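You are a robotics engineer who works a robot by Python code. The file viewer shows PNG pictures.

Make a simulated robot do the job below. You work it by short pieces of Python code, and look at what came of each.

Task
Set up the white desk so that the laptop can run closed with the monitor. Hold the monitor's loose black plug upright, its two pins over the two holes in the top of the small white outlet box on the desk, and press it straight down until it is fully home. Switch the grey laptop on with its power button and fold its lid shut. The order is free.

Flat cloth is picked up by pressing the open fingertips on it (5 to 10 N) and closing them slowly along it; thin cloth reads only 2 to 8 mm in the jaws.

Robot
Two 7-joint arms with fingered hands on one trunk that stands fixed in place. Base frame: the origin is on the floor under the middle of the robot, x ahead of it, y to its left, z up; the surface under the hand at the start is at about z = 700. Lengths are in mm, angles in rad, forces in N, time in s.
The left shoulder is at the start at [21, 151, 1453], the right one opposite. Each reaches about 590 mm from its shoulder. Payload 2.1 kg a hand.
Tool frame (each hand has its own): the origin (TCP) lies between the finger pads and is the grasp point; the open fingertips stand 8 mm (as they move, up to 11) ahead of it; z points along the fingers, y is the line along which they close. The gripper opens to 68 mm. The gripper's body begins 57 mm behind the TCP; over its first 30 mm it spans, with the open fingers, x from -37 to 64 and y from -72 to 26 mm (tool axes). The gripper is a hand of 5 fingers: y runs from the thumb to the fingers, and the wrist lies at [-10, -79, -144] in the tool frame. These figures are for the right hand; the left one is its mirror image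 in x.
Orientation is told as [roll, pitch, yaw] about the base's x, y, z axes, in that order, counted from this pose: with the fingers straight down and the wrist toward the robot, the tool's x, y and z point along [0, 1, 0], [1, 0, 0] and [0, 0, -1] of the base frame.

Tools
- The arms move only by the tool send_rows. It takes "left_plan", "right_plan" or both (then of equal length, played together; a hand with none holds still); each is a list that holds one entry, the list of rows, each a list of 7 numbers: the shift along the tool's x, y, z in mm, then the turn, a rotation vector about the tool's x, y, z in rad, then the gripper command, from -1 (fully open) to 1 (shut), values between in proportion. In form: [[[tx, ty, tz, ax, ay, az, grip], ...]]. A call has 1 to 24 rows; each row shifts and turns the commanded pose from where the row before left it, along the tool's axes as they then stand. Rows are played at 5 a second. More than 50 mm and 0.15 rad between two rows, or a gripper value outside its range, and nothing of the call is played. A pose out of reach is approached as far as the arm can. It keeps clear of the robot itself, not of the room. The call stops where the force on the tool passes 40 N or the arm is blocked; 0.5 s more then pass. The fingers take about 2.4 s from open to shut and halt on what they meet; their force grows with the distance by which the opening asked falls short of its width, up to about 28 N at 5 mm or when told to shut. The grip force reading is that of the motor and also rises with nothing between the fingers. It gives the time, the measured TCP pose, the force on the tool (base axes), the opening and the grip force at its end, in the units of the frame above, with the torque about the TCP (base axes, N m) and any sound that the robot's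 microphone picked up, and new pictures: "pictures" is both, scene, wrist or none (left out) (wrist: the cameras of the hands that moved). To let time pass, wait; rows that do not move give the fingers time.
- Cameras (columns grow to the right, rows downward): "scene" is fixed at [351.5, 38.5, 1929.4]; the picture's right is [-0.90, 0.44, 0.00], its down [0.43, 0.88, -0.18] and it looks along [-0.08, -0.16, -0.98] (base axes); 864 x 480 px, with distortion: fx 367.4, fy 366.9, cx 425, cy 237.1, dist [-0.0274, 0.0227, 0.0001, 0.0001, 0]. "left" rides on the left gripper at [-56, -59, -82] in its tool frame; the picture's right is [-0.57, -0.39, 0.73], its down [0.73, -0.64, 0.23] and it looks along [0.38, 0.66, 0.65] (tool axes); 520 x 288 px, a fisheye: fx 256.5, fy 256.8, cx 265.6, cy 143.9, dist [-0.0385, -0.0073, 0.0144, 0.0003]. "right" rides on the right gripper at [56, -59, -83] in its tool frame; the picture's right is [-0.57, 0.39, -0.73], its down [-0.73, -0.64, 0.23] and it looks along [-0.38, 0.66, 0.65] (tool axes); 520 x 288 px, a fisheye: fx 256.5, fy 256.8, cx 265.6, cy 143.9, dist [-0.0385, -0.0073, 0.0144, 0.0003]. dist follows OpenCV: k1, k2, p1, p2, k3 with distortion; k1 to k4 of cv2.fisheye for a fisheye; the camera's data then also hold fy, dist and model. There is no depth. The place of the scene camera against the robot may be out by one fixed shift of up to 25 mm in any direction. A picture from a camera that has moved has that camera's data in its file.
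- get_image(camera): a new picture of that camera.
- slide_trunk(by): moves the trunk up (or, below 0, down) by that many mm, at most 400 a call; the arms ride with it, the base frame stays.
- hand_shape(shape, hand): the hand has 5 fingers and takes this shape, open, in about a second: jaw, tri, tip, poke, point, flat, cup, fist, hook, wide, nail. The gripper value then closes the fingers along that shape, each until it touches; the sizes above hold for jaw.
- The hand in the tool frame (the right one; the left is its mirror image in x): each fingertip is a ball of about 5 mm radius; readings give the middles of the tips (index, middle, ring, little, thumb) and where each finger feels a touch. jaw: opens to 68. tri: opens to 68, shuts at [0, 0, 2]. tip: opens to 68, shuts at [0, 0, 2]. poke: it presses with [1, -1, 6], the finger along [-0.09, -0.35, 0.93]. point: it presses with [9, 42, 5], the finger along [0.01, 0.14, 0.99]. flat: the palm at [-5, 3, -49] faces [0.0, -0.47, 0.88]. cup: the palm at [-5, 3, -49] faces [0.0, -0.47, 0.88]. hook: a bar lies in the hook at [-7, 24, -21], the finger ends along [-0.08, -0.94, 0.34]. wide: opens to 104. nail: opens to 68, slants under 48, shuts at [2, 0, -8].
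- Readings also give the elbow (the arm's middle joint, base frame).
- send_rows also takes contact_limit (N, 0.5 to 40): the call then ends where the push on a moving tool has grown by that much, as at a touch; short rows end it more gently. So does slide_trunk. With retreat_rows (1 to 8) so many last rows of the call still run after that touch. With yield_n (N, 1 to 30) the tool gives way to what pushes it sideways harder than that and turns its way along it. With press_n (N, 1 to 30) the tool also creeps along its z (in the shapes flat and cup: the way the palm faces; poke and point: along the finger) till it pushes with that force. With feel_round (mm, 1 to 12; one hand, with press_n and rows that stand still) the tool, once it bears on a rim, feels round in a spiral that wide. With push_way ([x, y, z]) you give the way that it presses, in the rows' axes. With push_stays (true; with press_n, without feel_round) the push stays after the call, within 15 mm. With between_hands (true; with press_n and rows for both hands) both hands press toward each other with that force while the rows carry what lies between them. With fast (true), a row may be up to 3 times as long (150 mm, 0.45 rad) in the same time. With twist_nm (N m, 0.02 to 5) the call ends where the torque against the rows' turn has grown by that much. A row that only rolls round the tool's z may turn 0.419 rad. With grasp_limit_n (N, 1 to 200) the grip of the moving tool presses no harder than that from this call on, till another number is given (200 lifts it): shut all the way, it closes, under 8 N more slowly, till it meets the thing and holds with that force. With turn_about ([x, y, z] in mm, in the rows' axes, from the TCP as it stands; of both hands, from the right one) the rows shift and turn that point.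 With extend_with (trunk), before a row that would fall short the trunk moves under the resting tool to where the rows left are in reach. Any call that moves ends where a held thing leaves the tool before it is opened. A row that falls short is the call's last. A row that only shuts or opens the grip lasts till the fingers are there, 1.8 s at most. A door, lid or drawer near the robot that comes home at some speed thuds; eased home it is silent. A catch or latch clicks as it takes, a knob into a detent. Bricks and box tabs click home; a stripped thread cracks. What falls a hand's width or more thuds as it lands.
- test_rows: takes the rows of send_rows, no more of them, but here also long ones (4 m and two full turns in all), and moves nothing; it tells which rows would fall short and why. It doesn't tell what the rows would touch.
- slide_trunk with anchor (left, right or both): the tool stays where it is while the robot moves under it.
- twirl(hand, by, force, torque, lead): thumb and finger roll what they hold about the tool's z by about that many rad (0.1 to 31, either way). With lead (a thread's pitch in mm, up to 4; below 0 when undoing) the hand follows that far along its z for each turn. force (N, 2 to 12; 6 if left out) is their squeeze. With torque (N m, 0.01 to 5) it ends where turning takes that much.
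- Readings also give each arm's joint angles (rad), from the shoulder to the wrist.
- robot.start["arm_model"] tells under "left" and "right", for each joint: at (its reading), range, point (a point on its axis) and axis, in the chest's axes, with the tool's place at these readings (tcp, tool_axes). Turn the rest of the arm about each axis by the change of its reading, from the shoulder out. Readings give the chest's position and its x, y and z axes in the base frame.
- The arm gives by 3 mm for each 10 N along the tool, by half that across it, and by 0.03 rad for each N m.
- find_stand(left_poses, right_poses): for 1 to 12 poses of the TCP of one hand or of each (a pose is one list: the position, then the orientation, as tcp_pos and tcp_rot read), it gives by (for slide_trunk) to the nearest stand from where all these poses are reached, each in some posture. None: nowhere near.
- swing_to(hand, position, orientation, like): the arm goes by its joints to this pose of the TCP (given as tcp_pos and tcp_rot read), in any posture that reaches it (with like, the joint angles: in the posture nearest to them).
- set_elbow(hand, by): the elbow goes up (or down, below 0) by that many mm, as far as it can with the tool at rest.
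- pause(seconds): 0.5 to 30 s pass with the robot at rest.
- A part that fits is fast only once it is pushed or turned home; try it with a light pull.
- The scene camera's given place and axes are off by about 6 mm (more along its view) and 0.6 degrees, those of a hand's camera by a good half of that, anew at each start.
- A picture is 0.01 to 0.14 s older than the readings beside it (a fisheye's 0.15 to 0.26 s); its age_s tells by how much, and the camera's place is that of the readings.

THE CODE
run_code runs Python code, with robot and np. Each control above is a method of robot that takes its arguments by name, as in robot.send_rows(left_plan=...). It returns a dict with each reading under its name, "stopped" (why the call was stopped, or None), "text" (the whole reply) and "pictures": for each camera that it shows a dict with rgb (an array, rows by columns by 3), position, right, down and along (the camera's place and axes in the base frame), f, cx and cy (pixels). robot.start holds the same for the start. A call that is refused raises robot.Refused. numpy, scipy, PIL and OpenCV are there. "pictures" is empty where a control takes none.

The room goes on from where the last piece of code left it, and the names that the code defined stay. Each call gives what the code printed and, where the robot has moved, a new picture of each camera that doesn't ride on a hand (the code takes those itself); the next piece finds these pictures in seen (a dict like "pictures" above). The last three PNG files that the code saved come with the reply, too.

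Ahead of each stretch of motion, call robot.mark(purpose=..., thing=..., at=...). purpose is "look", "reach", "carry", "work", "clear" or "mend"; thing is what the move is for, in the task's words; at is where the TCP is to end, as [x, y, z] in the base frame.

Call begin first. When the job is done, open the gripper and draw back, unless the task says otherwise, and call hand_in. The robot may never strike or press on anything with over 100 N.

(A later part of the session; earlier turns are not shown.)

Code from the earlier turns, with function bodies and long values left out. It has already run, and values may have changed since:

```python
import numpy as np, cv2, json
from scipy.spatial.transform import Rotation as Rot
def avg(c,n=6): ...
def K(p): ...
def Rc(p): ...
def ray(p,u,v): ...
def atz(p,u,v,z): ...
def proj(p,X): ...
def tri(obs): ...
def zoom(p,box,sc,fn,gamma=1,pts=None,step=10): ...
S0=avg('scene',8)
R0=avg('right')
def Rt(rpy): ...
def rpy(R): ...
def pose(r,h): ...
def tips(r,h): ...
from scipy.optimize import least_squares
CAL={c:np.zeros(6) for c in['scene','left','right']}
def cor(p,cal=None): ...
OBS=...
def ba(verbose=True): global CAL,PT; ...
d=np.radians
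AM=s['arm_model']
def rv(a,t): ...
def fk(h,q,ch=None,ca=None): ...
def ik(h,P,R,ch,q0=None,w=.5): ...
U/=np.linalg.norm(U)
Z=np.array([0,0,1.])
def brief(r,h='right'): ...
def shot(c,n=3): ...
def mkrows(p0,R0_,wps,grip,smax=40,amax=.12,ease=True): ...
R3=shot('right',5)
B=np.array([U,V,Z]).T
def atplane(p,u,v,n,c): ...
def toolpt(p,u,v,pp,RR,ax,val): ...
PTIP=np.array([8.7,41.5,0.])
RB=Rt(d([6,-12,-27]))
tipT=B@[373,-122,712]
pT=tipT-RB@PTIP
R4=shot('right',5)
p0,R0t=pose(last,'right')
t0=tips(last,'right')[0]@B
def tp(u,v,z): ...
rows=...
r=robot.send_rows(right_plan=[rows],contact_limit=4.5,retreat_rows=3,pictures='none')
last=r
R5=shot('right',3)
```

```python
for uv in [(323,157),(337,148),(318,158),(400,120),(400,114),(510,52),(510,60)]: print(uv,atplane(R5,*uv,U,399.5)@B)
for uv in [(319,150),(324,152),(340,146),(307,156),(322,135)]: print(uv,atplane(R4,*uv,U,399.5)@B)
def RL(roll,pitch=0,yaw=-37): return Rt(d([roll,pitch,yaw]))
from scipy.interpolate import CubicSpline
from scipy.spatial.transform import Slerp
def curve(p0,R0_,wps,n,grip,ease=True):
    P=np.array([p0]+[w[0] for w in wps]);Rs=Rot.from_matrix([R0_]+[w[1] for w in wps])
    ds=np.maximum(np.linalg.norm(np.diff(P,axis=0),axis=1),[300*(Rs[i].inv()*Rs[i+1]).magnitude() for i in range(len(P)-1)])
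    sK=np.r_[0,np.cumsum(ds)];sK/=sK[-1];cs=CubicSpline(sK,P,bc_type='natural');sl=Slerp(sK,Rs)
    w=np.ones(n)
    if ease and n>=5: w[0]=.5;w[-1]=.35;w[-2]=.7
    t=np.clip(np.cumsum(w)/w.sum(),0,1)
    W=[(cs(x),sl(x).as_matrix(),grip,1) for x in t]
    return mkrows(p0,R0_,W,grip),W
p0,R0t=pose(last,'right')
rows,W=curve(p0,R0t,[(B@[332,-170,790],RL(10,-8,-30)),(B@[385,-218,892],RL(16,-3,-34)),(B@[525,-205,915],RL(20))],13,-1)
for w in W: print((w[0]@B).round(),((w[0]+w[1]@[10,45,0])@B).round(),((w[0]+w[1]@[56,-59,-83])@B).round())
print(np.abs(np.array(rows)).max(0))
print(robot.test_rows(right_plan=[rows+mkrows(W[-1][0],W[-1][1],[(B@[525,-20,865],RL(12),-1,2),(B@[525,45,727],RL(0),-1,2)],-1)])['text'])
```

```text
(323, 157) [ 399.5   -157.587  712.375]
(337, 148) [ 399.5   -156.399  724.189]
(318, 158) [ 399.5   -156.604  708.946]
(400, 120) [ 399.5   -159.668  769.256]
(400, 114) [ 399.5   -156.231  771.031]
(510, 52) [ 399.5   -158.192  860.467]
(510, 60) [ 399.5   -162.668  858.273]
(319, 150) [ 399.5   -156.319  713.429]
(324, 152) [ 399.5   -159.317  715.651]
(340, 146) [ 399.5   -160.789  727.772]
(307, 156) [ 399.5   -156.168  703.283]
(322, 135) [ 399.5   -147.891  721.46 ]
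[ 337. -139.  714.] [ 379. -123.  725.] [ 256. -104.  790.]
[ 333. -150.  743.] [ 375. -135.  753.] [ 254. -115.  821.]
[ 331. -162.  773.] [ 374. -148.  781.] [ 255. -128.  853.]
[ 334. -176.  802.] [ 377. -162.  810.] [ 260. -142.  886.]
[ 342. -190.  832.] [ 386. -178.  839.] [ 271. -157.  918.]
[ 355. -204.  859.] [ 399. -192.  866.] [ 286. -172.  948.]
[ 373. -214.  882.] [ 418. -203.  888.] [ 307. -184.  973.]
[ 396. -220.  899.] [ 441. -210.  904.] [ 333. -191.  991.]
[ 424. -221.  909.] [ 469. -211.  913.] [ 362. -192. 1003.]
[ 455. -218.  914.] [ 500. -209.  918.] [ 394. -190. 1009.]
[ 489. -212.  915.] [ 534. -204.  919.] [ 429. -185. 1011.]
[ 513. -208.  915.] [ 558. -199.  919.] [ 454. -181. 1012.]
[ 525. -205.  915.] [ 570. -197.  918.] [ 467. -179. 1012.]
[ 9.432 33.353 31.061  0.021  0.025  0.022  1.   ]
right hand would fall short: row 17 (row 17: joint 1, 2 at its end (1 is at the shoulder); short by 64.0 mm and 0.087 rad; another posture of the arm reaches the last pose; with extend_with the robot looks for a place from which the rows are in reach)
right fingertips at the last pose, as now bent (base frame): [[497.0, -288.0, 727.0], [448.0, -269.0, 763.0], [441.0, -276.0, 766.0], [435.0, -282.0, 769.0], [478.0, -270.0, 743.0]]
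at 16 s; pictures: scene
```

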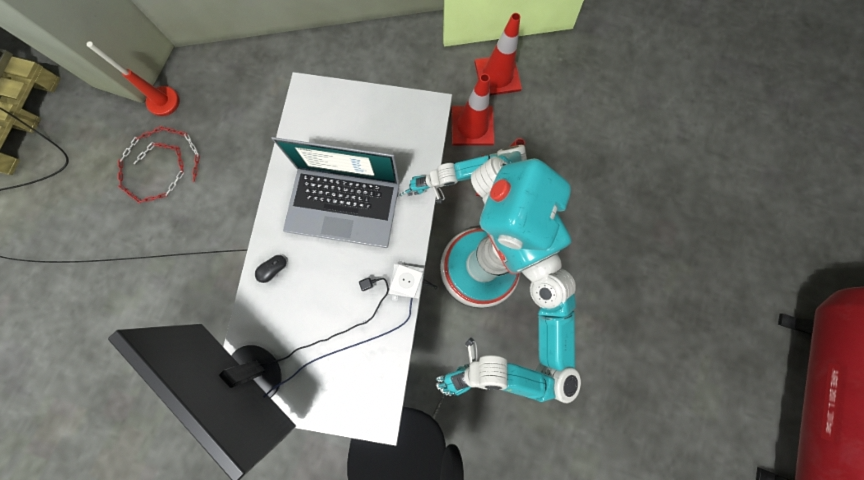

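```python
def chest(r): return np.array(r['chest position']),np.array(r['chest axes']).T
def ik2(h,P,R,ch,ca,q0,w=.5):
    m=AM[h];lo,hi=np.array(m['range']).T;q0=np.array(q0)
    def f(q):
        p,Rq,_=fk(h,q,ch,ca);return np.r_[p-P,200*Rot.from_matrix(Rq@R.T).as_rotvec(),w*(q-q0)]
    so=least_squares(f,np.clip(q0,lo+.031,hi-.031),bounds=(lo+.03,hi-.03),max_nfev=60);return so.x,np.linalg.norm(so.fun[:6])
def sim(W,r=None,ch=None):
    r=r or last;q=np.array(r['right_joint angles']);c,ca=ch or chest(r)
    for w in W:
        q,e=ik2('right',w[0],w[1],c,ca,q);pts=fk('right',q,c,ca)[2];print((w[0]@B).round(),q.round(2),round(e,1),'el',pts[3].round(),'wr',pts[5].round())
for name,wp in {
 'a':[(B@[332,-170,790],RL(6,-16,-30)),(B@[385,-218,892],RL(8,-20,-30)),(B@[510,-205,905],RL(10,-20,-30))],
 'b':[(B@[332,-170,790],RL(3,-10,-30)),(B@[385,-218,892],RL(3,-10,-34)),(B@[525,-205,915],RL(10,0))],
 'c':[(B@[332,-170,790],RL(0,-18,-33)),(B@[385,-218,885],RL(0,-22,-37)),(B@[525,-205,915],RL(15,0))],
 }.items():
    rows,W=curve(p0,R0t,wp,13,-1)
    print(name,robot.test_rows(right_plan=[rows+mkrows(W[-1][0],W[-1][1],[(B@[525,-20,865],RL(10),-1,2),(B@[525,45,727],RL(0),-1,2)],-1)])['text'])
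    sim(W[::2])
```

```text
a right hand would fall short: row 17 (row 17: joint 1, 2 at its end (1 is at the shoulder); short by 64.0 mm and 0.07 rad; another posture of the arm reaches the last pose; with extend_with the robot looks for a place from which the rows are in reach)
right fingertips at the last pose, as now bent (base frame): [[497.0, -288.0, 727.0], [447.0, -269.0, 763.0], [440.0, -276.0, 766.0], [435.0, -282.0, 769.0], [478.0, -270.0, 743.0]]
[ 337. -139.  714.] [-0.71  0.23  0.49  2.08  0.4  -0.52  0.28] 0.0 el [ -95. -212.  893.] wr [  88. -280.  834.]
[ 331. -161.  769.] [-0.88  0.24  0.66  2.31  0.5  -0.59  0.33] 0.0 el [-119. -216.  920.] wr [  67. -288.  885.]
[ 340. -187.  827.] [-1.05  0.33  0.92  2.41  0.74 -0.61  0.38] 0.0 el [-133. -239.  958.] wr [  55. -313.  939.]
[ 367. -212.  877.] [-1.12  0.46  1.2   2.34  1.06 -0.65  0.33] 0.0 el [-127. -269.  982.] wr [  60. -349.  984.]
[ 414. -220.  904.] [-1.09  0.69  1.29  2.16  1.16 -0.7   0.35] 0.0 el [ -97. -307.  990.] wr [  91. -384. 1009.]
[ 475. -212.  907.] [-1.02  0.97  1.21  1.9   1.16 -0.67  0.4 ] 0.0 el [ -46. -344. 1000.] wr [ 144. -415. 1012.]
[ 510. -205.  905.] [-0.98  1.14  1.13  1.72  1.2  -0.59  0.41] 0.0 el [ -14. -358. 1010.] wr [ 177. -430. 1009.]
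b right hand would fall short: row 17 (row 17: joint 1, 2 at its end (1 is at the shoulder); short by 65.0 mm and 0.07 rad; another posture of the arm reaches the last pose; with extend_with the robot looks for a place from which the rows are in reach)
right fingertips at the last pose, as now bent (base frame): [[497.0, -288.0, 727.0], [447.0, -269.0, 763.0], [441.0, -276.0, 766.0], [435.0, -282.0, 769.0], [478.0, -269.0, 743.0]]
[ 337. -139.  714.] [-0.71  0.24  0.49  2.09  0.4  -0.55  0.28] 0.0 el [ -94. -212.  892.] wr [  90. -280.  837.]
[ 331. -162.  773.] [-0.85  0.27  0.68  2.35  0.48 -0.77  0.36] 0.0 el [-113. -223.  917.] wr [  78. -289.  899.]
[ 342. -190.  832.] [-0.95  0.38  0.99  2.45  0.73 -0.92  0.43] 0.0 el [-119. -251.  945.] wr [  74. -313.  959.]
[ 373. -214.  882.] [-0.96  0.57  1.25  2.36  0.97 -1.06  0.46] 0.0 el [-102. -289.  964.] wr [  87. -347. 1009.]
[ 424. -221.  909.] [-0.92  0.87  1.32  2.1   1.1  -1.16  0.49] 0.0 el [ -58. -332.  983.] wr [ 129. -389. 1041.]
[ 489. -212.  915.] [-0.88  1.21  1.21  1.7   1.23 -1.1   0.49] 0.0 el [   3. -363. 1014.] wr [ 191. -429. 1053.]
[ 525. -205.  915.] [-0.89  1.42  1.12  1.42  1.38 -1.01  0.45] 0.0 el [  42. -369. 1037.] wr [ 228. -449. 1055.]
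c right hand would fall short: row 17 (row 17: joint 1, 2 at its end (1 is at the shoulder); short by 65.0 mm and 0.07 rad; another posture of the arm reaches the last pose; with extend_with the robot looks for a place from which the rows are in reach)
right fingertips at the last pose, as now bent (base frame): [[497.0, -288.0, 727.0], [447.0, -269.0, 763.0], [441.0, -276.0, 766.0], [435.0, -282.0, 769.0], [478.0, -270.0, 743.0]]
[ 337. -139.  714.] [-0.7   0.2   0.49  2.09  0.37 -0.53  0.27] 0.0 el [ -94. -206.  890.] wr [  88. -276.  835.]
[ 331. -162.  772.] [-0.8   0.12  0.65  2.36  0.32 -0.67  0.33] 0.0 el [-114. -190.  904.] wr [  71. -272.  886.]
[ 342. -190.  829.] [-0.86  0.19  0.89  2.48  0.49 -0.8   0.38] 2.1 el [-121. -211.  920.] wr [  64. -293.  937.]
[ 375. -215.  877.] [-0.85  0.39  1.12  2.45  0.65 -0.94  0.46] 0.0 el [-108. -254.  932.] wr [  76. -324.  982.]
[ 426. -221.  904.] [-0.79  0.75  1.22  2.18  0.92 -1.1   0.5 ] 0.0 el [ -64. -315.  955.] wr [ 119. -376. 1022.]
[ 490. -213.  913.] [-0.69  1.13  1.11  1.72  1.18 -1.11  0.47] 0.0 el [   0. -357.  994.] wr [ 183. -431. 1045.]
[ 525. -205.  915.] [-0.68  1.39  0.97  1.38  1.43 -1.02  0.39] 0.0 el [  40. -368. 1028.] wr [ 221. -459. 1051.]
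at 16 s; pictures: scene
```

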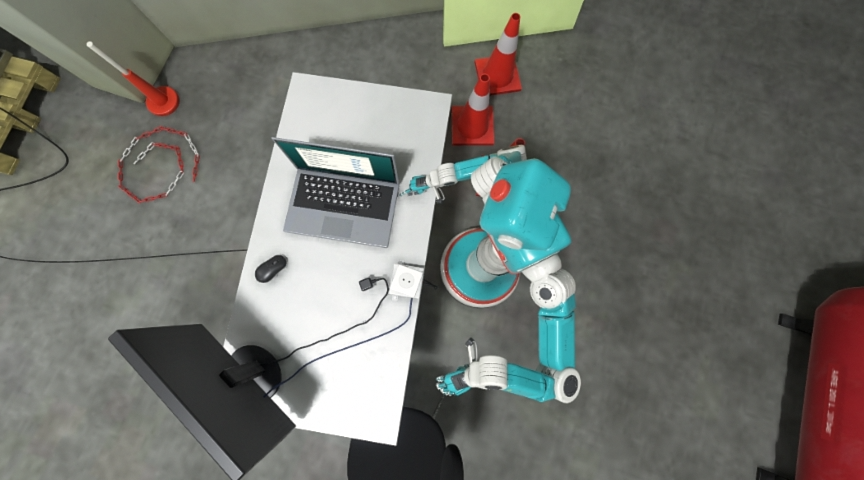

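```python
wp=[(B@[338,-170,790],RL(0,-14,-32)),(B@[392,-222,885],RL(2,-16,-36)),(B@[520,-205,915],RL(14,0))]
rows,W=curve(p0,R0t,wp,13,-1)
for w in W: print(((w[0]+w[1]@[10,45,0])@B).round(),((w[0]+w[1]@[18,25,-20])@B).round())
t=robot.test_rows(right_plan=[rows])['text'];print(t)
assert t.startswith('every')
robot.mark(purpose='reach',thing="laptop's lid",at=[float(x) for x in W[-1][0]])
r=robot.send_rows(right_plan=[rows],pictures='none');brief(r);last=r
assert r['stopped'] is None
r=robot.hand_shape(shape='jaw',hand='right');brief(r);last=r
print(tips(r,'right')@B)
print(robot.test_rows(right_plan=[mkrows(*pose(r,'right'),[(B@[525,-20,865],RL(10),-1,2),(B@[525,45,727],RL(0),-1,2)],-1)])['text'])
R6=shot('right',3)
zoom(R6,(0,0,520,288),3,'b.png',step=20,pts=proj(cor(R6),np.linspace(PT['ltn'],PT['ltf'],12)[2:]))
```

```text
[ 380. -123.  725.] [ 355. -120.  740.]
[ 378. -135.  753.] [ 354. -130.  768.]
[ 379. -148.  781.] [ 354. -142.  796.]
[ 383. -162.  809.] [ 358. -155.  824.]
[ 391. -178.  837.] [ 366. -171.  852.]
[ 404. -194.  863.] [ 379. -187.  877.]
[ 421. -207.  885.] [ 396. -199.  899.]
[ 443. -214.  902.] [ 419. -207.  916.]
[ 470. -216.  911.] [ 446. -209.  927.]
[ 499. -212.  915.] [ 477. -207.  933.]
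[ 531. -206.  917.] [ 510. -201.  937.]
[ 554. -200.  917.] [ 533. -196.  938.]
[ 565. -197.  917.] [ 545. -193.  939.]
every row is in reach
right fingertips at the last pose, as now bent (base frame): [[349.0, -490.0, 917.0], [294.0, -478.0, 948.0], [287.0, -486.0, 949.0], [281.0, -492.0, 950.0], [327.0, -475.0, 933.0]]
t 19.4 stopped None
   right_tcp_pos: [307.4, -469.2, 912.3]
   right_tcp_rot: [0.249, 0.001, -0.645]
   right_force: [0.6, -0.8, -0.1]
   right_ft_torque: [0.02, 0.01, 0.03]
   right_finger_gap: 0.0
   right_gripper_force: 0.0
   right_shape: point
   right_fingertips: [[9.0, 42.1, 0.2], [-5.9, -4.6, -37.7], [-15.9, -6.6, -40.9], [-24.2, -8.1, -43.9], [12.7, 19.7, -18.3]]
   right_joint angles: [-0.656, 1.332, 1.002, 1.447, 1.37, -1.075, 0.4]
   right_elbow: [33.5, -367.0, 1016.7]
   right joints allow a turn about the tool's z of: [1.92, -0.698]
   trunk travel left (down, up): [-291.0, 613.0]
   chest position: [28.9, 0.0, 1051.5]
   chest axes: [[0.9933, 0.0001, -0.1157], [0.0, 1.0, 0.0008], [0.1157, -0.0008, 0.9933]]
t 20.2 stopped None
   right_tcp_pos: [307.5, -469.1, 912.2]
   right_tcp_rot: [0.249, 0.001, -0.645]
   right_force: [-0.9, 0.4, 1.0]
   right_ft_torque: [0.01, 0.01, 0.0]
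   right_finger_gap: 62.8
   right_gripper_force: 0.0
   right_shape: jaw
   right_fingertips: [[3.3, 38.3, 2.4], [-7.3, 33.9, 2.9], [-18.5, 34.1, 1.0], [-28.3, 29.4, -9.5], [0.8, -35.8, 1.8]]
   right_joint angles: [-0.656, 1.332, 1.002, 1.447, 1.37, -1.075, 0.4]
   right_elbow: [35.7, -365.8, 1017.4]
   trunk travel left (down, up): [-291.0, 613.0]
   chest position: [29.0, 0.0, 1051.5]
   chest axes: [[0.9933, 0.0001, -0.1157], [0.0, 1.0, 0.0008], [0.1157, -0.0008, 0.9933]]
[[ 559.556 -204.874  910.649]
 [ 554.818 -214.872  907.557]
 [ 554.642 -226.195  906.638]
 [ 549.551 -238.118  914.404]
 [ 485.411 -204.985  910.688]]
every row is in reach
right fingertips at the last pose, as now bent (base frame): [[488.0, -285.0, 724.0], [478.0, -292.0, 723.0], [471.0, -300.0, 724.0], [462.0, -307.0, 736.0], [426.0, -242.0, 724.0]]
at 20 s; pictures: scene, b.png
```

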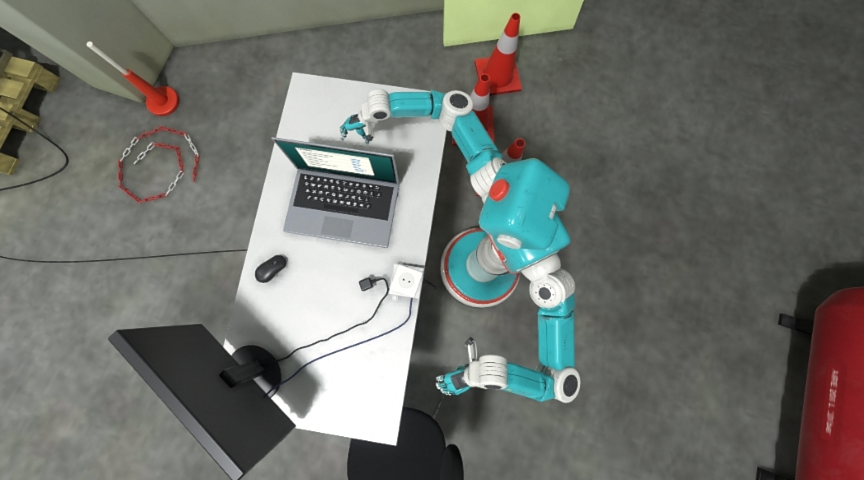

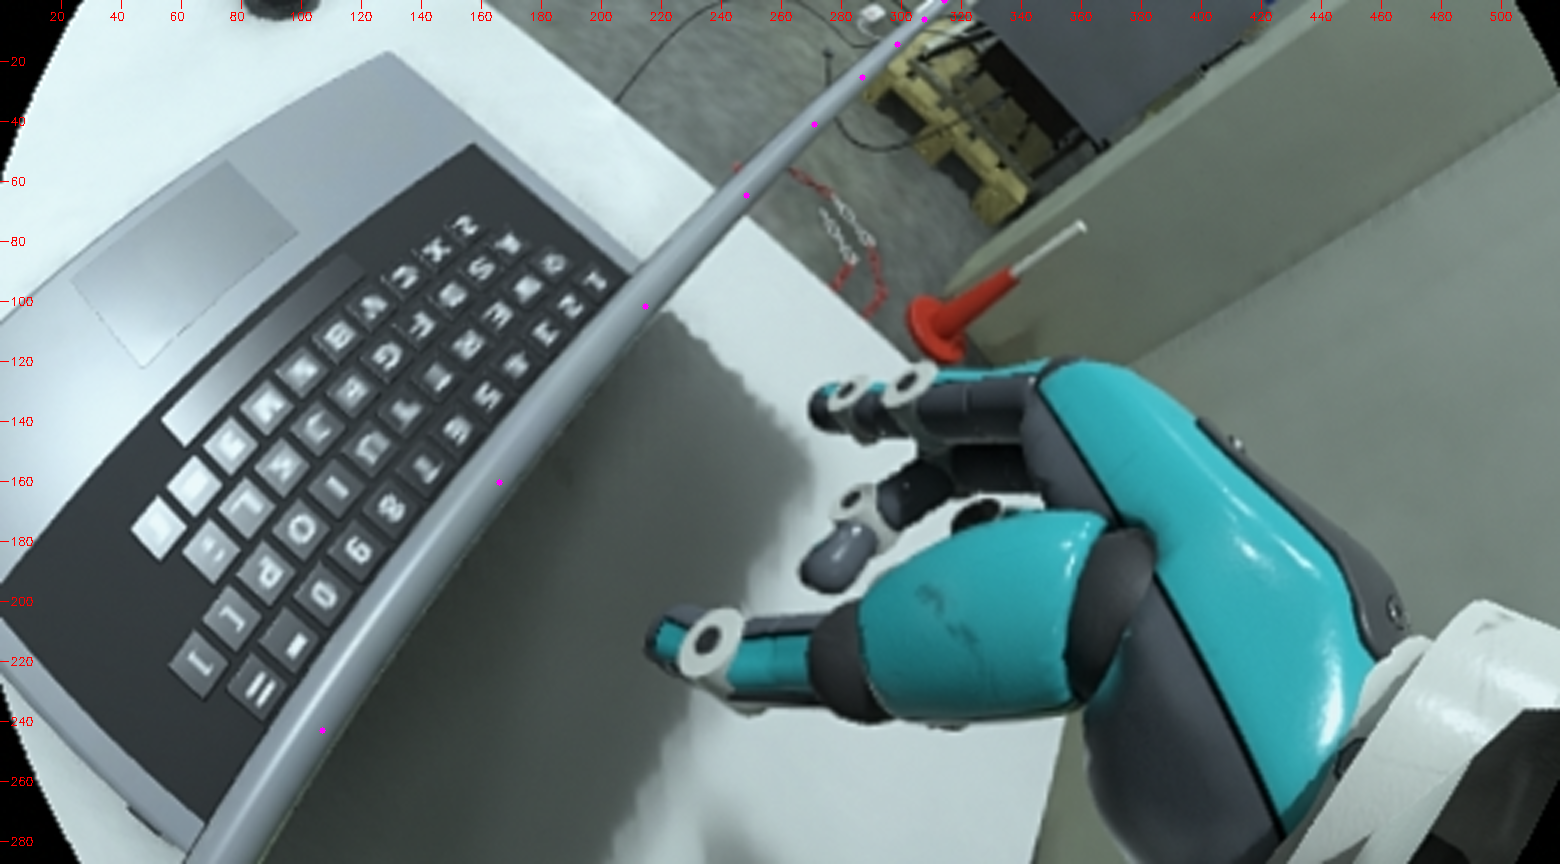

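```python
def lidpose(th,u=525,r_=201):
    t=d(th);R=RL(14*min(1,max(0,th)/60))
    c=np.array([u,-157+r_*np.cos(t)-11.5*np.sin(t),712+r_*np.sin(t)+11.5*np.cos(t)])
    return B@c-R@[1,0,2.5],R
ths=[98,95,92.5,90,87,83,78,73,68,63,58,53,48,44]
ths2=[40,35,30,25,20,16,12,9,7]
p0,R0t=pose(last,'right')
t=robot.test_rows(right_plan=[mkrows(p0,R0t,[(*lidpose(x),-1,1) for x in ths+ths2+[-1]],-1)])['text'];print(t)
assert t.startswith('every')
robot.mark(purpose='work',thing="laptop's lid",at=[float(x) for x in lidpose(0)[0]])
r=robot.send_rows(right_plan=[mkrows(p0,R0t,[(*lidpose(x),-1,1) for x in ths],-1)],pictures='none');brief(r);last=r
print(tips(r,'right')@B)
R7=shot('right',3)
zoom(R7,(0,0,520,288),3,'b.png',step=20)
```

```text
every row is in reach
right fingertips at the last pose, as now bent (base frame): [[486.0, -287.0, 720.0], [477.0, -293.0, 719.0], [470.0, -302.0, 720.0], [461.0, -309.0, 731.0], [425.0, -244.0, 720.0]]
t 23.8 stopped None
   right_tcp_pos: [417.0, -318.7, 861.3]
   right_tcp_rot: [0.177, -0.001, -0.652]
   right_force: [-0.2, -0.8, 0.7]
   right_ft_torque: [0.0, 0.0, -0.06]
   right_finger_gap: 62.0
   right_gripper_force: 0.0
   right_shape: jaw
   right_fingertips: [[4.1, 30.1, 3.9], [-6.5, 39.2, 3.2], [-18.1, 39.8, 0.4], [-27.1, 37.0, -11.3], [-0.2, -38.7, 0.9]]
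   right_touch: [[6.6, 32.7, 8.2], -, -, -, -]
   right_joint angles: [-0.909, 2.023, 0.614, 1.651, 1.072, -0.735, 1.531]
   right_elbow: [148.0, -340.9, 1088.0]
   right joints allow a turn about the tool's z of: [1.396, -0.349]
   trunk travel left (down, up): [-291.0, 613.0]
   chest position: [29.9, -0.8, 1051.2]
   chest axes: [[0.9932, 0.0001, -0.1165], [-0.0001, 1.0, 0.0004], [0.1165, -0.0004, 0.9932]]
[[554.674 -17.871 858.213]
 [563.344 -28.786 857.045]
 [563.465 -40.712 857.759]
 [560.218 -51.51  867.689]
 [485.737 -19.865 860.34 ]]
at 24 s; pictures: scene, b.png
```

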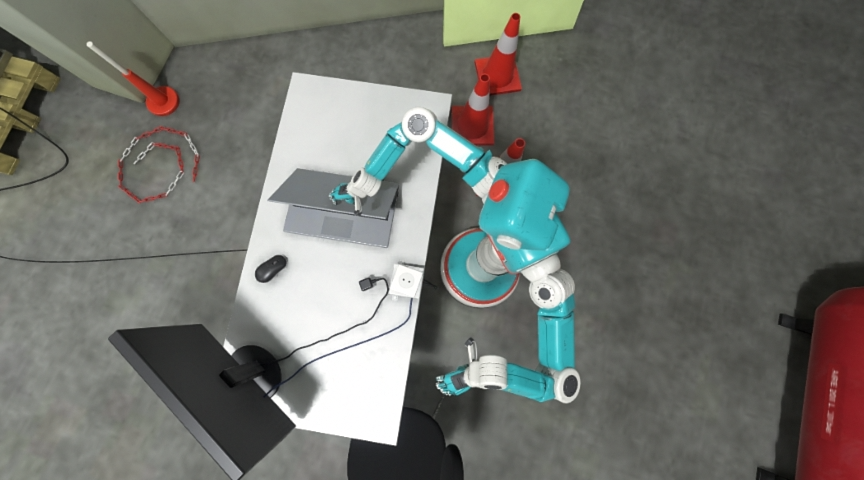

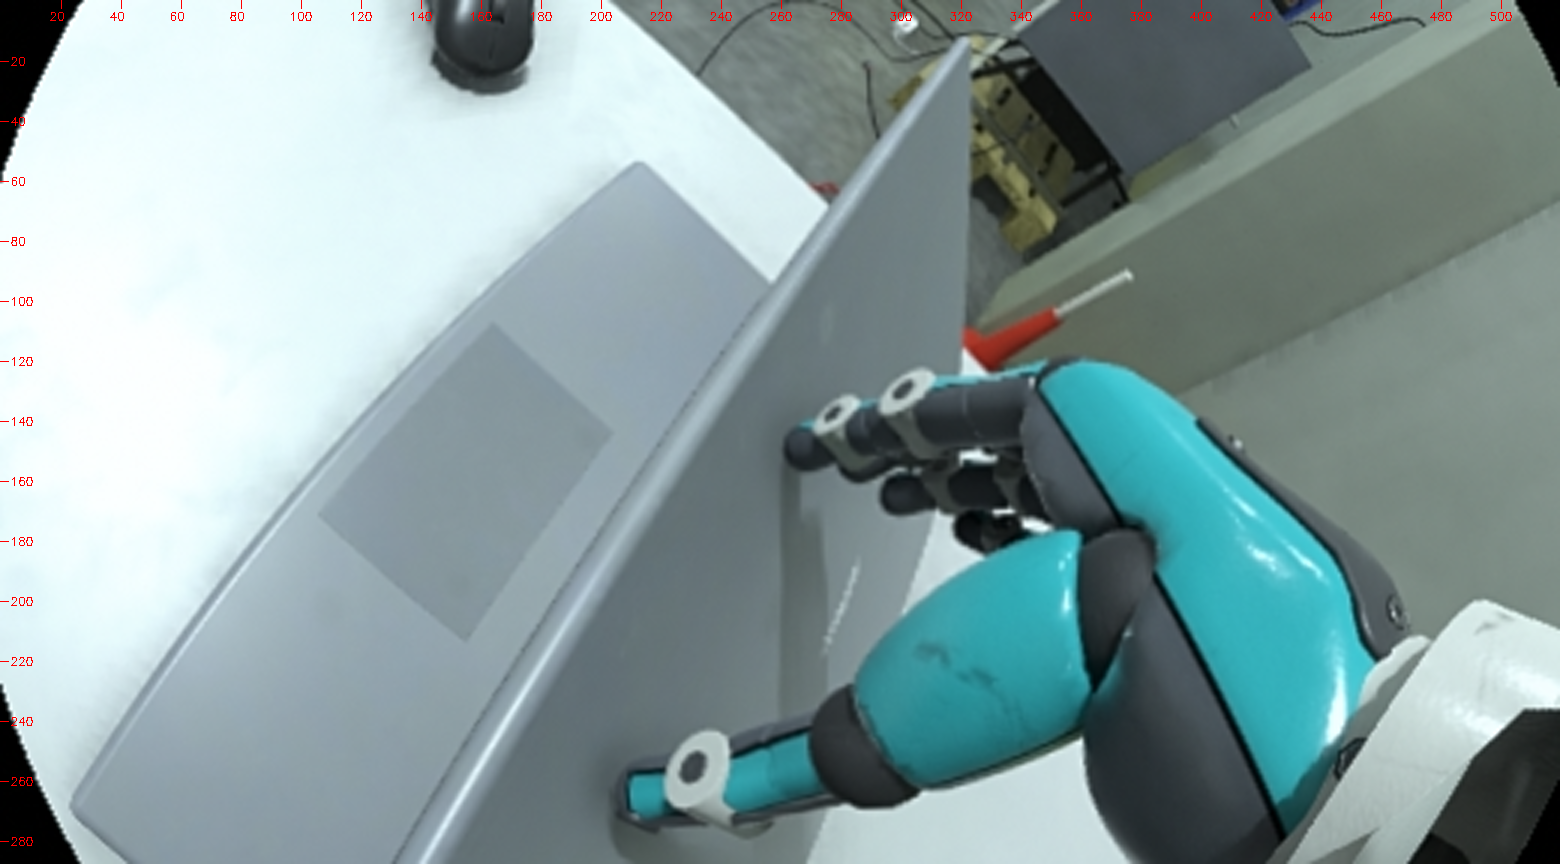

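```python
p0,R0t=pose(last,'right')
W=[(*lidpose(x),-1,1) for x in ths2+[3,0,-1]]
t=robot.test_rows(right_plan=[mkrows(p0,R0t,W,-1)])['text'];print(t)
sim(W)
```

```text
right hand would fall short: row 6, 7, 8, 9, 10, 11 (row 6: joint 1, 2 at its end (1 is at the shoulder); short by 10.0 mm and 0.017 rad; another posture of the arm reaches the last pose; with extend_with the robot looks for a place from which the rows are in reach)
right fingertips at the last pose, as now bent (base frame): [[480.0, -282.0, 719.0], [481.0, -296.0, 720.0], [474.0, -305.0, 723.0], [467.0, -312.0, 735.0], [423.0, -244.0, 722.0]]
[525. -12. 852.] [-0.98  2.1   0.63  1.6   1.07 -0.71  1.58] 0.0 el [ 165. -332. 1087.] wr [ 340. -290.  993.]
[525.  -0. 839.] [-1.06  2.17  0.65  1.56  1.04 -0.7   1.65] 0.0 el [ 179. -323. 1083.] wr [ 348. -278.  980.]
[525.  10. 825.] [-1.12  2.24  0.64  1.51  1.02 -0.69  1.71] 0.0 el [ 193. -313. 1079.] wr [ 356. -267.  966.]
[525.  19. 810.] [-1.12  2.39  0.49  1.45  1.04 -0.59  1.84] 0.0 el [ 212. -292. 1083.] wr [ 363. -258.  952.]
[525.  27. 794.] [-1.12  2.54  0.32  1.42  1.05 -0.49  2.01] 3.8 el [ 228. -269. 1087.] wr [ 366. -250.  939.]
[525.  32. 781.] [-1.12  2.54  0.31  1.45  0.98 -0.49  2.08] 16.2 el [ 228. -269. 1087.] wr [ 361. -248.  935.]
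[525.  36. 767.] [-1.12  2.54  0.3   1.48  0.93 -0.5   2.13] 28.6 el [ 228. -269. 1087.] wr [ 356. -246.  931.]
[525.  39. 757.] [-1.12  2.54  0.29  1.5   0.9  -0.5   2.16] 37.9 el [ 228. -270. 1087.] wr [ 353. -246.  928.]
[525.  40. 750.] [-1.12  2.54  0.28  1.51  0.87 -0.5   2.19] 44.1 el [ 228. -270. 1087.] wr [ 350. -245.  927.]
[525.  42. 736.] [-1.12  2.54  0.27  1.53  0.84 -0.5   2.22] 56.4 el [ 228. -270. 1087.] wr [ 346. -246.  923.]
[525.  43. 726.] [-1.12  2.54  0.26  1.54  0.81 -0.49  2.25] 65.5 el [ 227. -270. 1087.] wr [ 343. -246.  921.]
[525.  43. 722.] [-1.12  2.54  0.25  1.55  0.8  -0.49  2.26] 68.4 el [ 227. -270. 1086.] wr [ 342. -246.  920.]
at 24 s; pictures: scene
```

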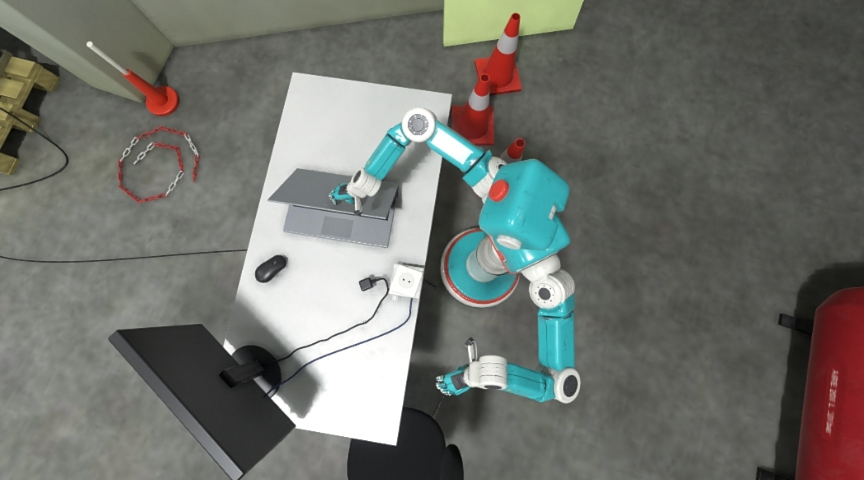

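```python
def Rg(h,cord_az,tilt):
    # pinch across the cord, wrist leaning to the cord's side
    if h=='left': return Rt(d([-tilt,0,cord_az+90]))
    return Rt(d([-tilt,0,cord_az-90]))
for h,sg in[('left',-1),('right',1)]:
  for tilt in [10,15,20,25,30]:
    R=Rg(h,175,tilt*sg);p=np.array([477,-91,728.])
    wr=p+R@[-10*sg,-79,-144]
    o=[robot.find_stand(**{h+'_poses':[list(pp)+list(rpy(RR))]})['text'] for pp,RR in[(p,R),([354,-45,750],Rg(h,134,tilt*sg)),([354,-45,750],Rg(h,224,tilt*sg))]]
    print(h,tilt,wr.round(),(p+R@[56*sg,-59,-83]).round(),o)
def chm(by):
    a=0.1146*(by/-400)**1.5;return np.array([2+25.3*(by/-400)**1.5,0,1452+by]),Rot.from_euler('y',a).as_matrix()
for by in(-500,-560,-600):
    print(by);sim([(p0,R0t)]+W[1::2],ch=chm(by))
```

```text
left 10 [469. -11. 872.] [413. -26. 800.] ['by: None', 'by: -200.0', 'by: 0.0']
left 15 [456. -10. 870.] [407. -26. 794.] ['by: None', 'by: -200.0', 'by: 0.0']
left 20 [444.  -9. 867.] [401. -25. 787.] ['by: -200.0', 'by: -200.0', 'by: 0.0']
left 25 [432.  -8. 863.] [397. -25. 780.] ['by: -200.0', 'by: -100.0', 'by: 0.0']
left 30 [421.  -7. 858.] [392. -24. 772.] ['by: -200.0', 'by: -100.0', 'by: 0.0']
right 10 [ 455. -168.  872.] [ 403. -144.  800.] ['by: -200.0', 'by: 0.0', 'by: -200.0']
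right 15 [ 443. -167.  870.] [ 397. -143.  794.] ['by: -200.0', 'by: 0.0', 'by: -100.0']
right 20 [ 430. -166.  867.] [ 391. -143.  787.] ['by: -200.0', 'by: 0.0', 'by: -100.0']
right 25 [ 419. -165.  863.] [ 386. -142.  780.] ['by: -200.0', 'by: 0.0', 'by: -100.0']
right 30 [ 407. -164.  858.] [ 382. -142.  772.] ['by: -200.0', 'by: 0.0', 'by: -100.0']
-500
[524. -21. 861.] [-0.59  1.97  0.73  1.67  1.33 -1.04  1.23] 0.0 el [ 135. -345. 1010.] wr [ 333. -298. 1001.]
[525.  -0. 839.] [-0.7   2.07  0.73  1.65  1.29 -0.99  1.34] 0.0 el [ 156. -334. 1014.] wr [ 348. -278.  980.]
[525.  19. 810.] [-0.82  2.17  0.72  1.62  1.23 -0.94  1.46] 0.0 el [ 179. -321. 1011.] wr [ 363. -258.  952.]
[525.  32. 781.] [-0.93  2.26  0.72  1.57  1.18 -0.9   1.55] 0.0 el [ 198. -308. 1003.] wr [ 373. -243.  924.]
[525.  39. 757.] [-1.02  2.33  0.72  1.52  1.14 -0.88  1.61] 0.0 el [ 210. -298.  994.] wr [ 379. -234.  901.]
[525.  42. 736.] [-1.1   2.37  0.72  1.47  1.11 -0.86  1.65] 0.0 el [ 220. -290.  984.] wr [ 384. -229.  880.]
[525.  43. 722.] [-1.12  2.42  0.66  1.43  1.11 -0.81  1.7 ] 0.0 el [ 227. -282.  981.] wr [ 385. -226.  866.]
-560
[524. -21. 861.] [-0.44  2.    0.83  1.6   1.45 -1.22  1.1 ] 0.0 el [ 137. -342.  965.] wr [ 333. -298. 1001.]
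[525.  -0. 839.] [-0.53  2.07  0.81  1.61  1.41 -1.17  1.19] 0.0 el [ 153. -333.  968.] wr [ 348. -278.  980.]
[525.  19. 810.] [-0.64  2.15  0.8   1.62  1.36 -1.11  1.3 ] 0.0 el [ 171. -323.  968.] wr [ 363. -258.  952.]
[525.  32. 781.] [-0.73  2.22  0.78  1.61  1.31 -1.06  1.39] 0.0 el [ 187. -314.  963.] wr [ 373. -243.  924.]
[525.  39. 757.] [-0.81  2.26  0.77  1.59  1.26 -1.03  1.46] 0.0 el [ 198. -307.  957.] wr [ 380. -234.  901.]
[525.  42. 736.] [-0.88  2.3   0.75  1.57  1.22 -1.    1.51] 0.0 el [ 207. -302.  950.] wr [ 384. -229.  880.]
[525.  43. 722.] [-0.92  2.32  0.75  1.56  1.19 -0.98  1.54] 0.0 el [ 212. -299.  945.] wr [ 385. -226.  866.]
-600
[524. -21. 861.] [-0.37  2.05  0.89  1.5   1.52 -1.33  1.02] 0.0 el [ 143. -335.  939.] wr [ 333. -298. 1001.]
[525.  -0. 839.] [-0.45  2.1   0.87  1.54  1.49 -1.27  1.1 ] 0.0 el [ 155. -329.  940.] wr [ 348. -278.  980.]
[525.  19. 810.] [-0.54  2.16  0.85  1.57  1.44 -1.22  1.21] 0.0 el [ 170. -321.  939.] wr [ 363. -258.  952.]
[525.  32. 781.] [-0.62  2.21  0.83  1.59  1.39 -1.17  1.3 ] 0.0 el [ 183. -314.  935.] wr [ 373. -243.  924.]
[525.  39. 757.] [-0.68  2.24  0.81  1.59  1.34 -1.13  1.36] 0.0 el [ 193. -310.  930.] wr [ 380. -234.  901.]
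[525.  42. 736.] [-0.74  2.27  0.79  1.6   1.3  -1.1   1.41] 0.0 el [ 201. -306.  924.] wr [ 384. -229.  880.]
[525.  43. 722.] [-0.78  2.28  0.78  1.59  1.27 -1.08  1.45] 0.0 el [ 205. -304.  920.] wr [ 385. -226.  866.]
at 24 s; pictures: scene
```

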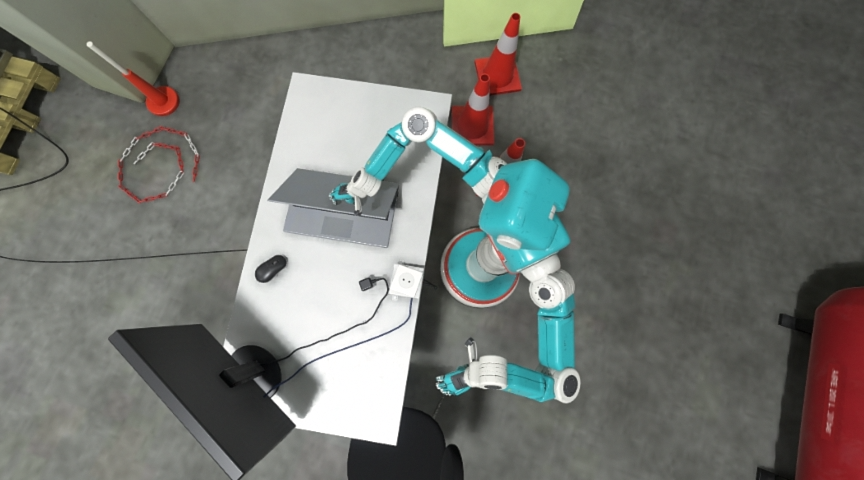

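```python
robot.mark(purpose='work',thing="laptop's lid",at=[float(x) for x in lidpose(0)[0]])
r=robot.slide_trunk(by=-200,anchor='right');print(r['stopped'],r['text']);last=r
p0,R0t=pose(last,'right')
W=[(*lidpose(x),-1,1) for x in ths2+[3,0,-1]]
t=robot.test_rows(right_plan=[mkrows(p0,R0t,W,-1)])['text'];print(t)
```

```text
None time_s: 27.7
left_tcp_pos: [345.5, 231.5, 764.4]
left_tcp_rot: [0.0, 0.001, 0.001]
left_force: [-0.6, 0.2, 0.3]
left_ft_torque: [-0.01, 0.01, -0.01]
left_finger_gap: 67.8
left_gripper_force: 0.0
left_shape: jaw
left_fingertips: [[-3.2, 37.7, 2.5], [6.8, 38.8, 3.3], [18.4, 38.8, -0.3], [28.4, 36.8, -12.9], [-0.2, -39.6, 1.0]]
left_joint angles: [0.848, 1.323, -0.152, 2.309, 1.251, -1.588, 0.747]
left_elbow: [129.3, 362.3, 816.2]
right_tcp_pos: [416.2, -317.2, 863.8]
right_tcp_rot: [0.177, -0.001, -0.65]
right_force: [-0.6, 0.2, 0.2]
right_ft_torque: [-0.01, 0.0, -0.02]
right_finger_gap: 63.5
right_gripper_force: 0.0
right_shape: jaw
right_fingertips: [[4.0, 37.2, 1.7], [-6.5, 39.2, 3.2], [-18.1, 39.8, 0.4], [-27.1, 37.0, -11.3], [-0.2, -38.7, 0.9]]
right_joint angles: [-0.209, 2.005, 0.822, 1.593, 1.525, -1.36, 1.042]
right_elbow: [138.0, -340.2, 937.2]
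trunk travel left (down, up): [-91.0, 813.0]
chest position: [60.7, 0.3, 853.7]
chest axes: [[0.9667, 0.0, -0.2559], [0.0, 1.0, 0.0002], [0.2559, -0.0002, 0.9667]]
every row is in reach
right fingertips at the last pose, as now bent (base frame): [[486.0, -287.0, 718.0], [481.0, -297.0, 717.0], [475.0, -306.0, 720.0], [467.0, -312.0, 732.0], [423.0, -244.0, 719.0]]
at 28 s; pictures: scene
```

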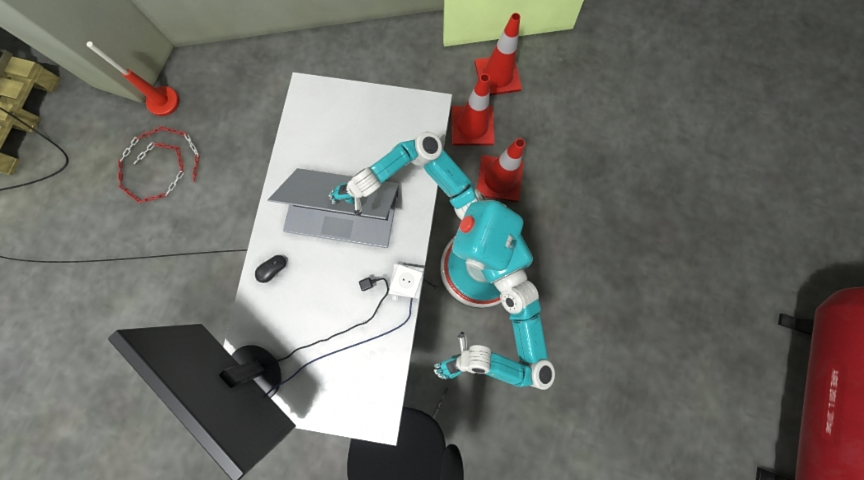

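```python
W=[(*lidpose(x),-1,1) for x in [41,37,32,27,22,17,13,9.5,7,5]]
r=robot.send_rows(right_plan=[mkrows(p0,R0t,W,-1)],pictures='none');brief(r);last=r
assert r['stopped'] is None
p0,R0t=pose(last,'right')
pe,Re=lidpose(0)
r=robot.send_rows(right_plan=[mkrows(p0,R0t,[(pe+Z*6,Re,-1,3),(pe-Z*9,Re,-1,10)],-1)],contact_limit=6,pictures='none');brief(r);last=r
print(tips(r,'right')@B)
R8=shot('right',3)
zoom(R8,(0,0,520,288),3,'b.png',step=20)
S2=shot('scene',5);zoom(S2,(265,150,435,310),7,'a.png',pts=proj(cor(S2),[PT['lfn'],PT['lff']]))
```

```text
t 30.6 stopped None
   right_tcp_pos: [453.2, -269.6, 742.5]
   right_tcp_rot: [0.014, 0.003, -0.646]
   right_force: [-0.3, -0.9, -0.5]
   right_ft_torque: [-0.03, 0.0, -0.01]
   right_finger_gap: 61.9
   right_gripper_force: 0.1
   right_shape: jaw
   right_fingertips: [[3.5, 38.6, 1.7], [-6.5, 39.2, 3.2], [-18.1, 39.8, 0.4], [-27.1, 37.0, -11.3], [-0.2, -38.7, 0.9]]
   right_joint angles: [-0.578, 2.234, 0.698, 1.696, 1.312, -1.1, 1.443]
   right_elbow: [202.9, -314.0, 935.0]
   right joints allow a turn about the tool's z of: [1.047, -1.92]
   trunk travel left (down, up): [-91.0, 813.0]
   chest position: [61.1, 0.6, 853.6]
   chest axes: [[0.9666, 0.0, -0.2564], [0.0, 1.0, -0.0001], [0.2564, 0.0001, 0.9666]]
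t 32.8 stopped stopped in row 7 (right hand): the force on the tool changed by as much as was asked; the commanded pose now lies on the row's line, as far along as the tool got
   right_tcp_pos: [454.6, -265.8, 729.8]
   right_tcp_rot: [0.001, -0.011, -0.645]
   right_force: [-1.1, -0.5, 2.3]
   right_ft_torque: [-0.05, -0.05, -0.02]
   right_finger_gap: 61.4
   right_gripper_force: 0.0
   right_shape: jaw
   right_fingertips: [[3.5, 38.6, 1.7], [-7.4, 39.0, 1.1], [-18.1, 39.8, 0.4], [-27.1, 37.0, -11.3], [-0.2, -38.7, 0.9]]
   right_touch: [-, [-7.3, 41.0, 6.6], -, -, -]
   right_joint angles: [-0.614, 2.258, 0.686, 1.707, 1.269, -1.084, 1.499]
   right_elbow: [202.9, -308.2, 930.4]
   right joints allow a turn about the tool's z of: [1.047, -1.92]
   trunk travel left (down, up): [-92.0, 811.0]
   chest position: [60.8, 0.8, 853.7]
   chest axes: [[0.9667, -0.0001, -0.256], [0.0, 1.0, -0.0003], [0.256, 0.0003, 0.9667]]
   stopped in row 7 (right hand): the force on the tool changed by as much as was asked; the commanded pose now lies on the row's line, as far along as the tool got
[[563.513  45.738 728.528]
 [563.545  34.83  729.122]
 [563.982  24.109 729.82 ]
 [560.756  15.2   741.479]
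 [486.129  44.604 728.474]]
at 34 s; pictures: scene, b.png, a.png
```

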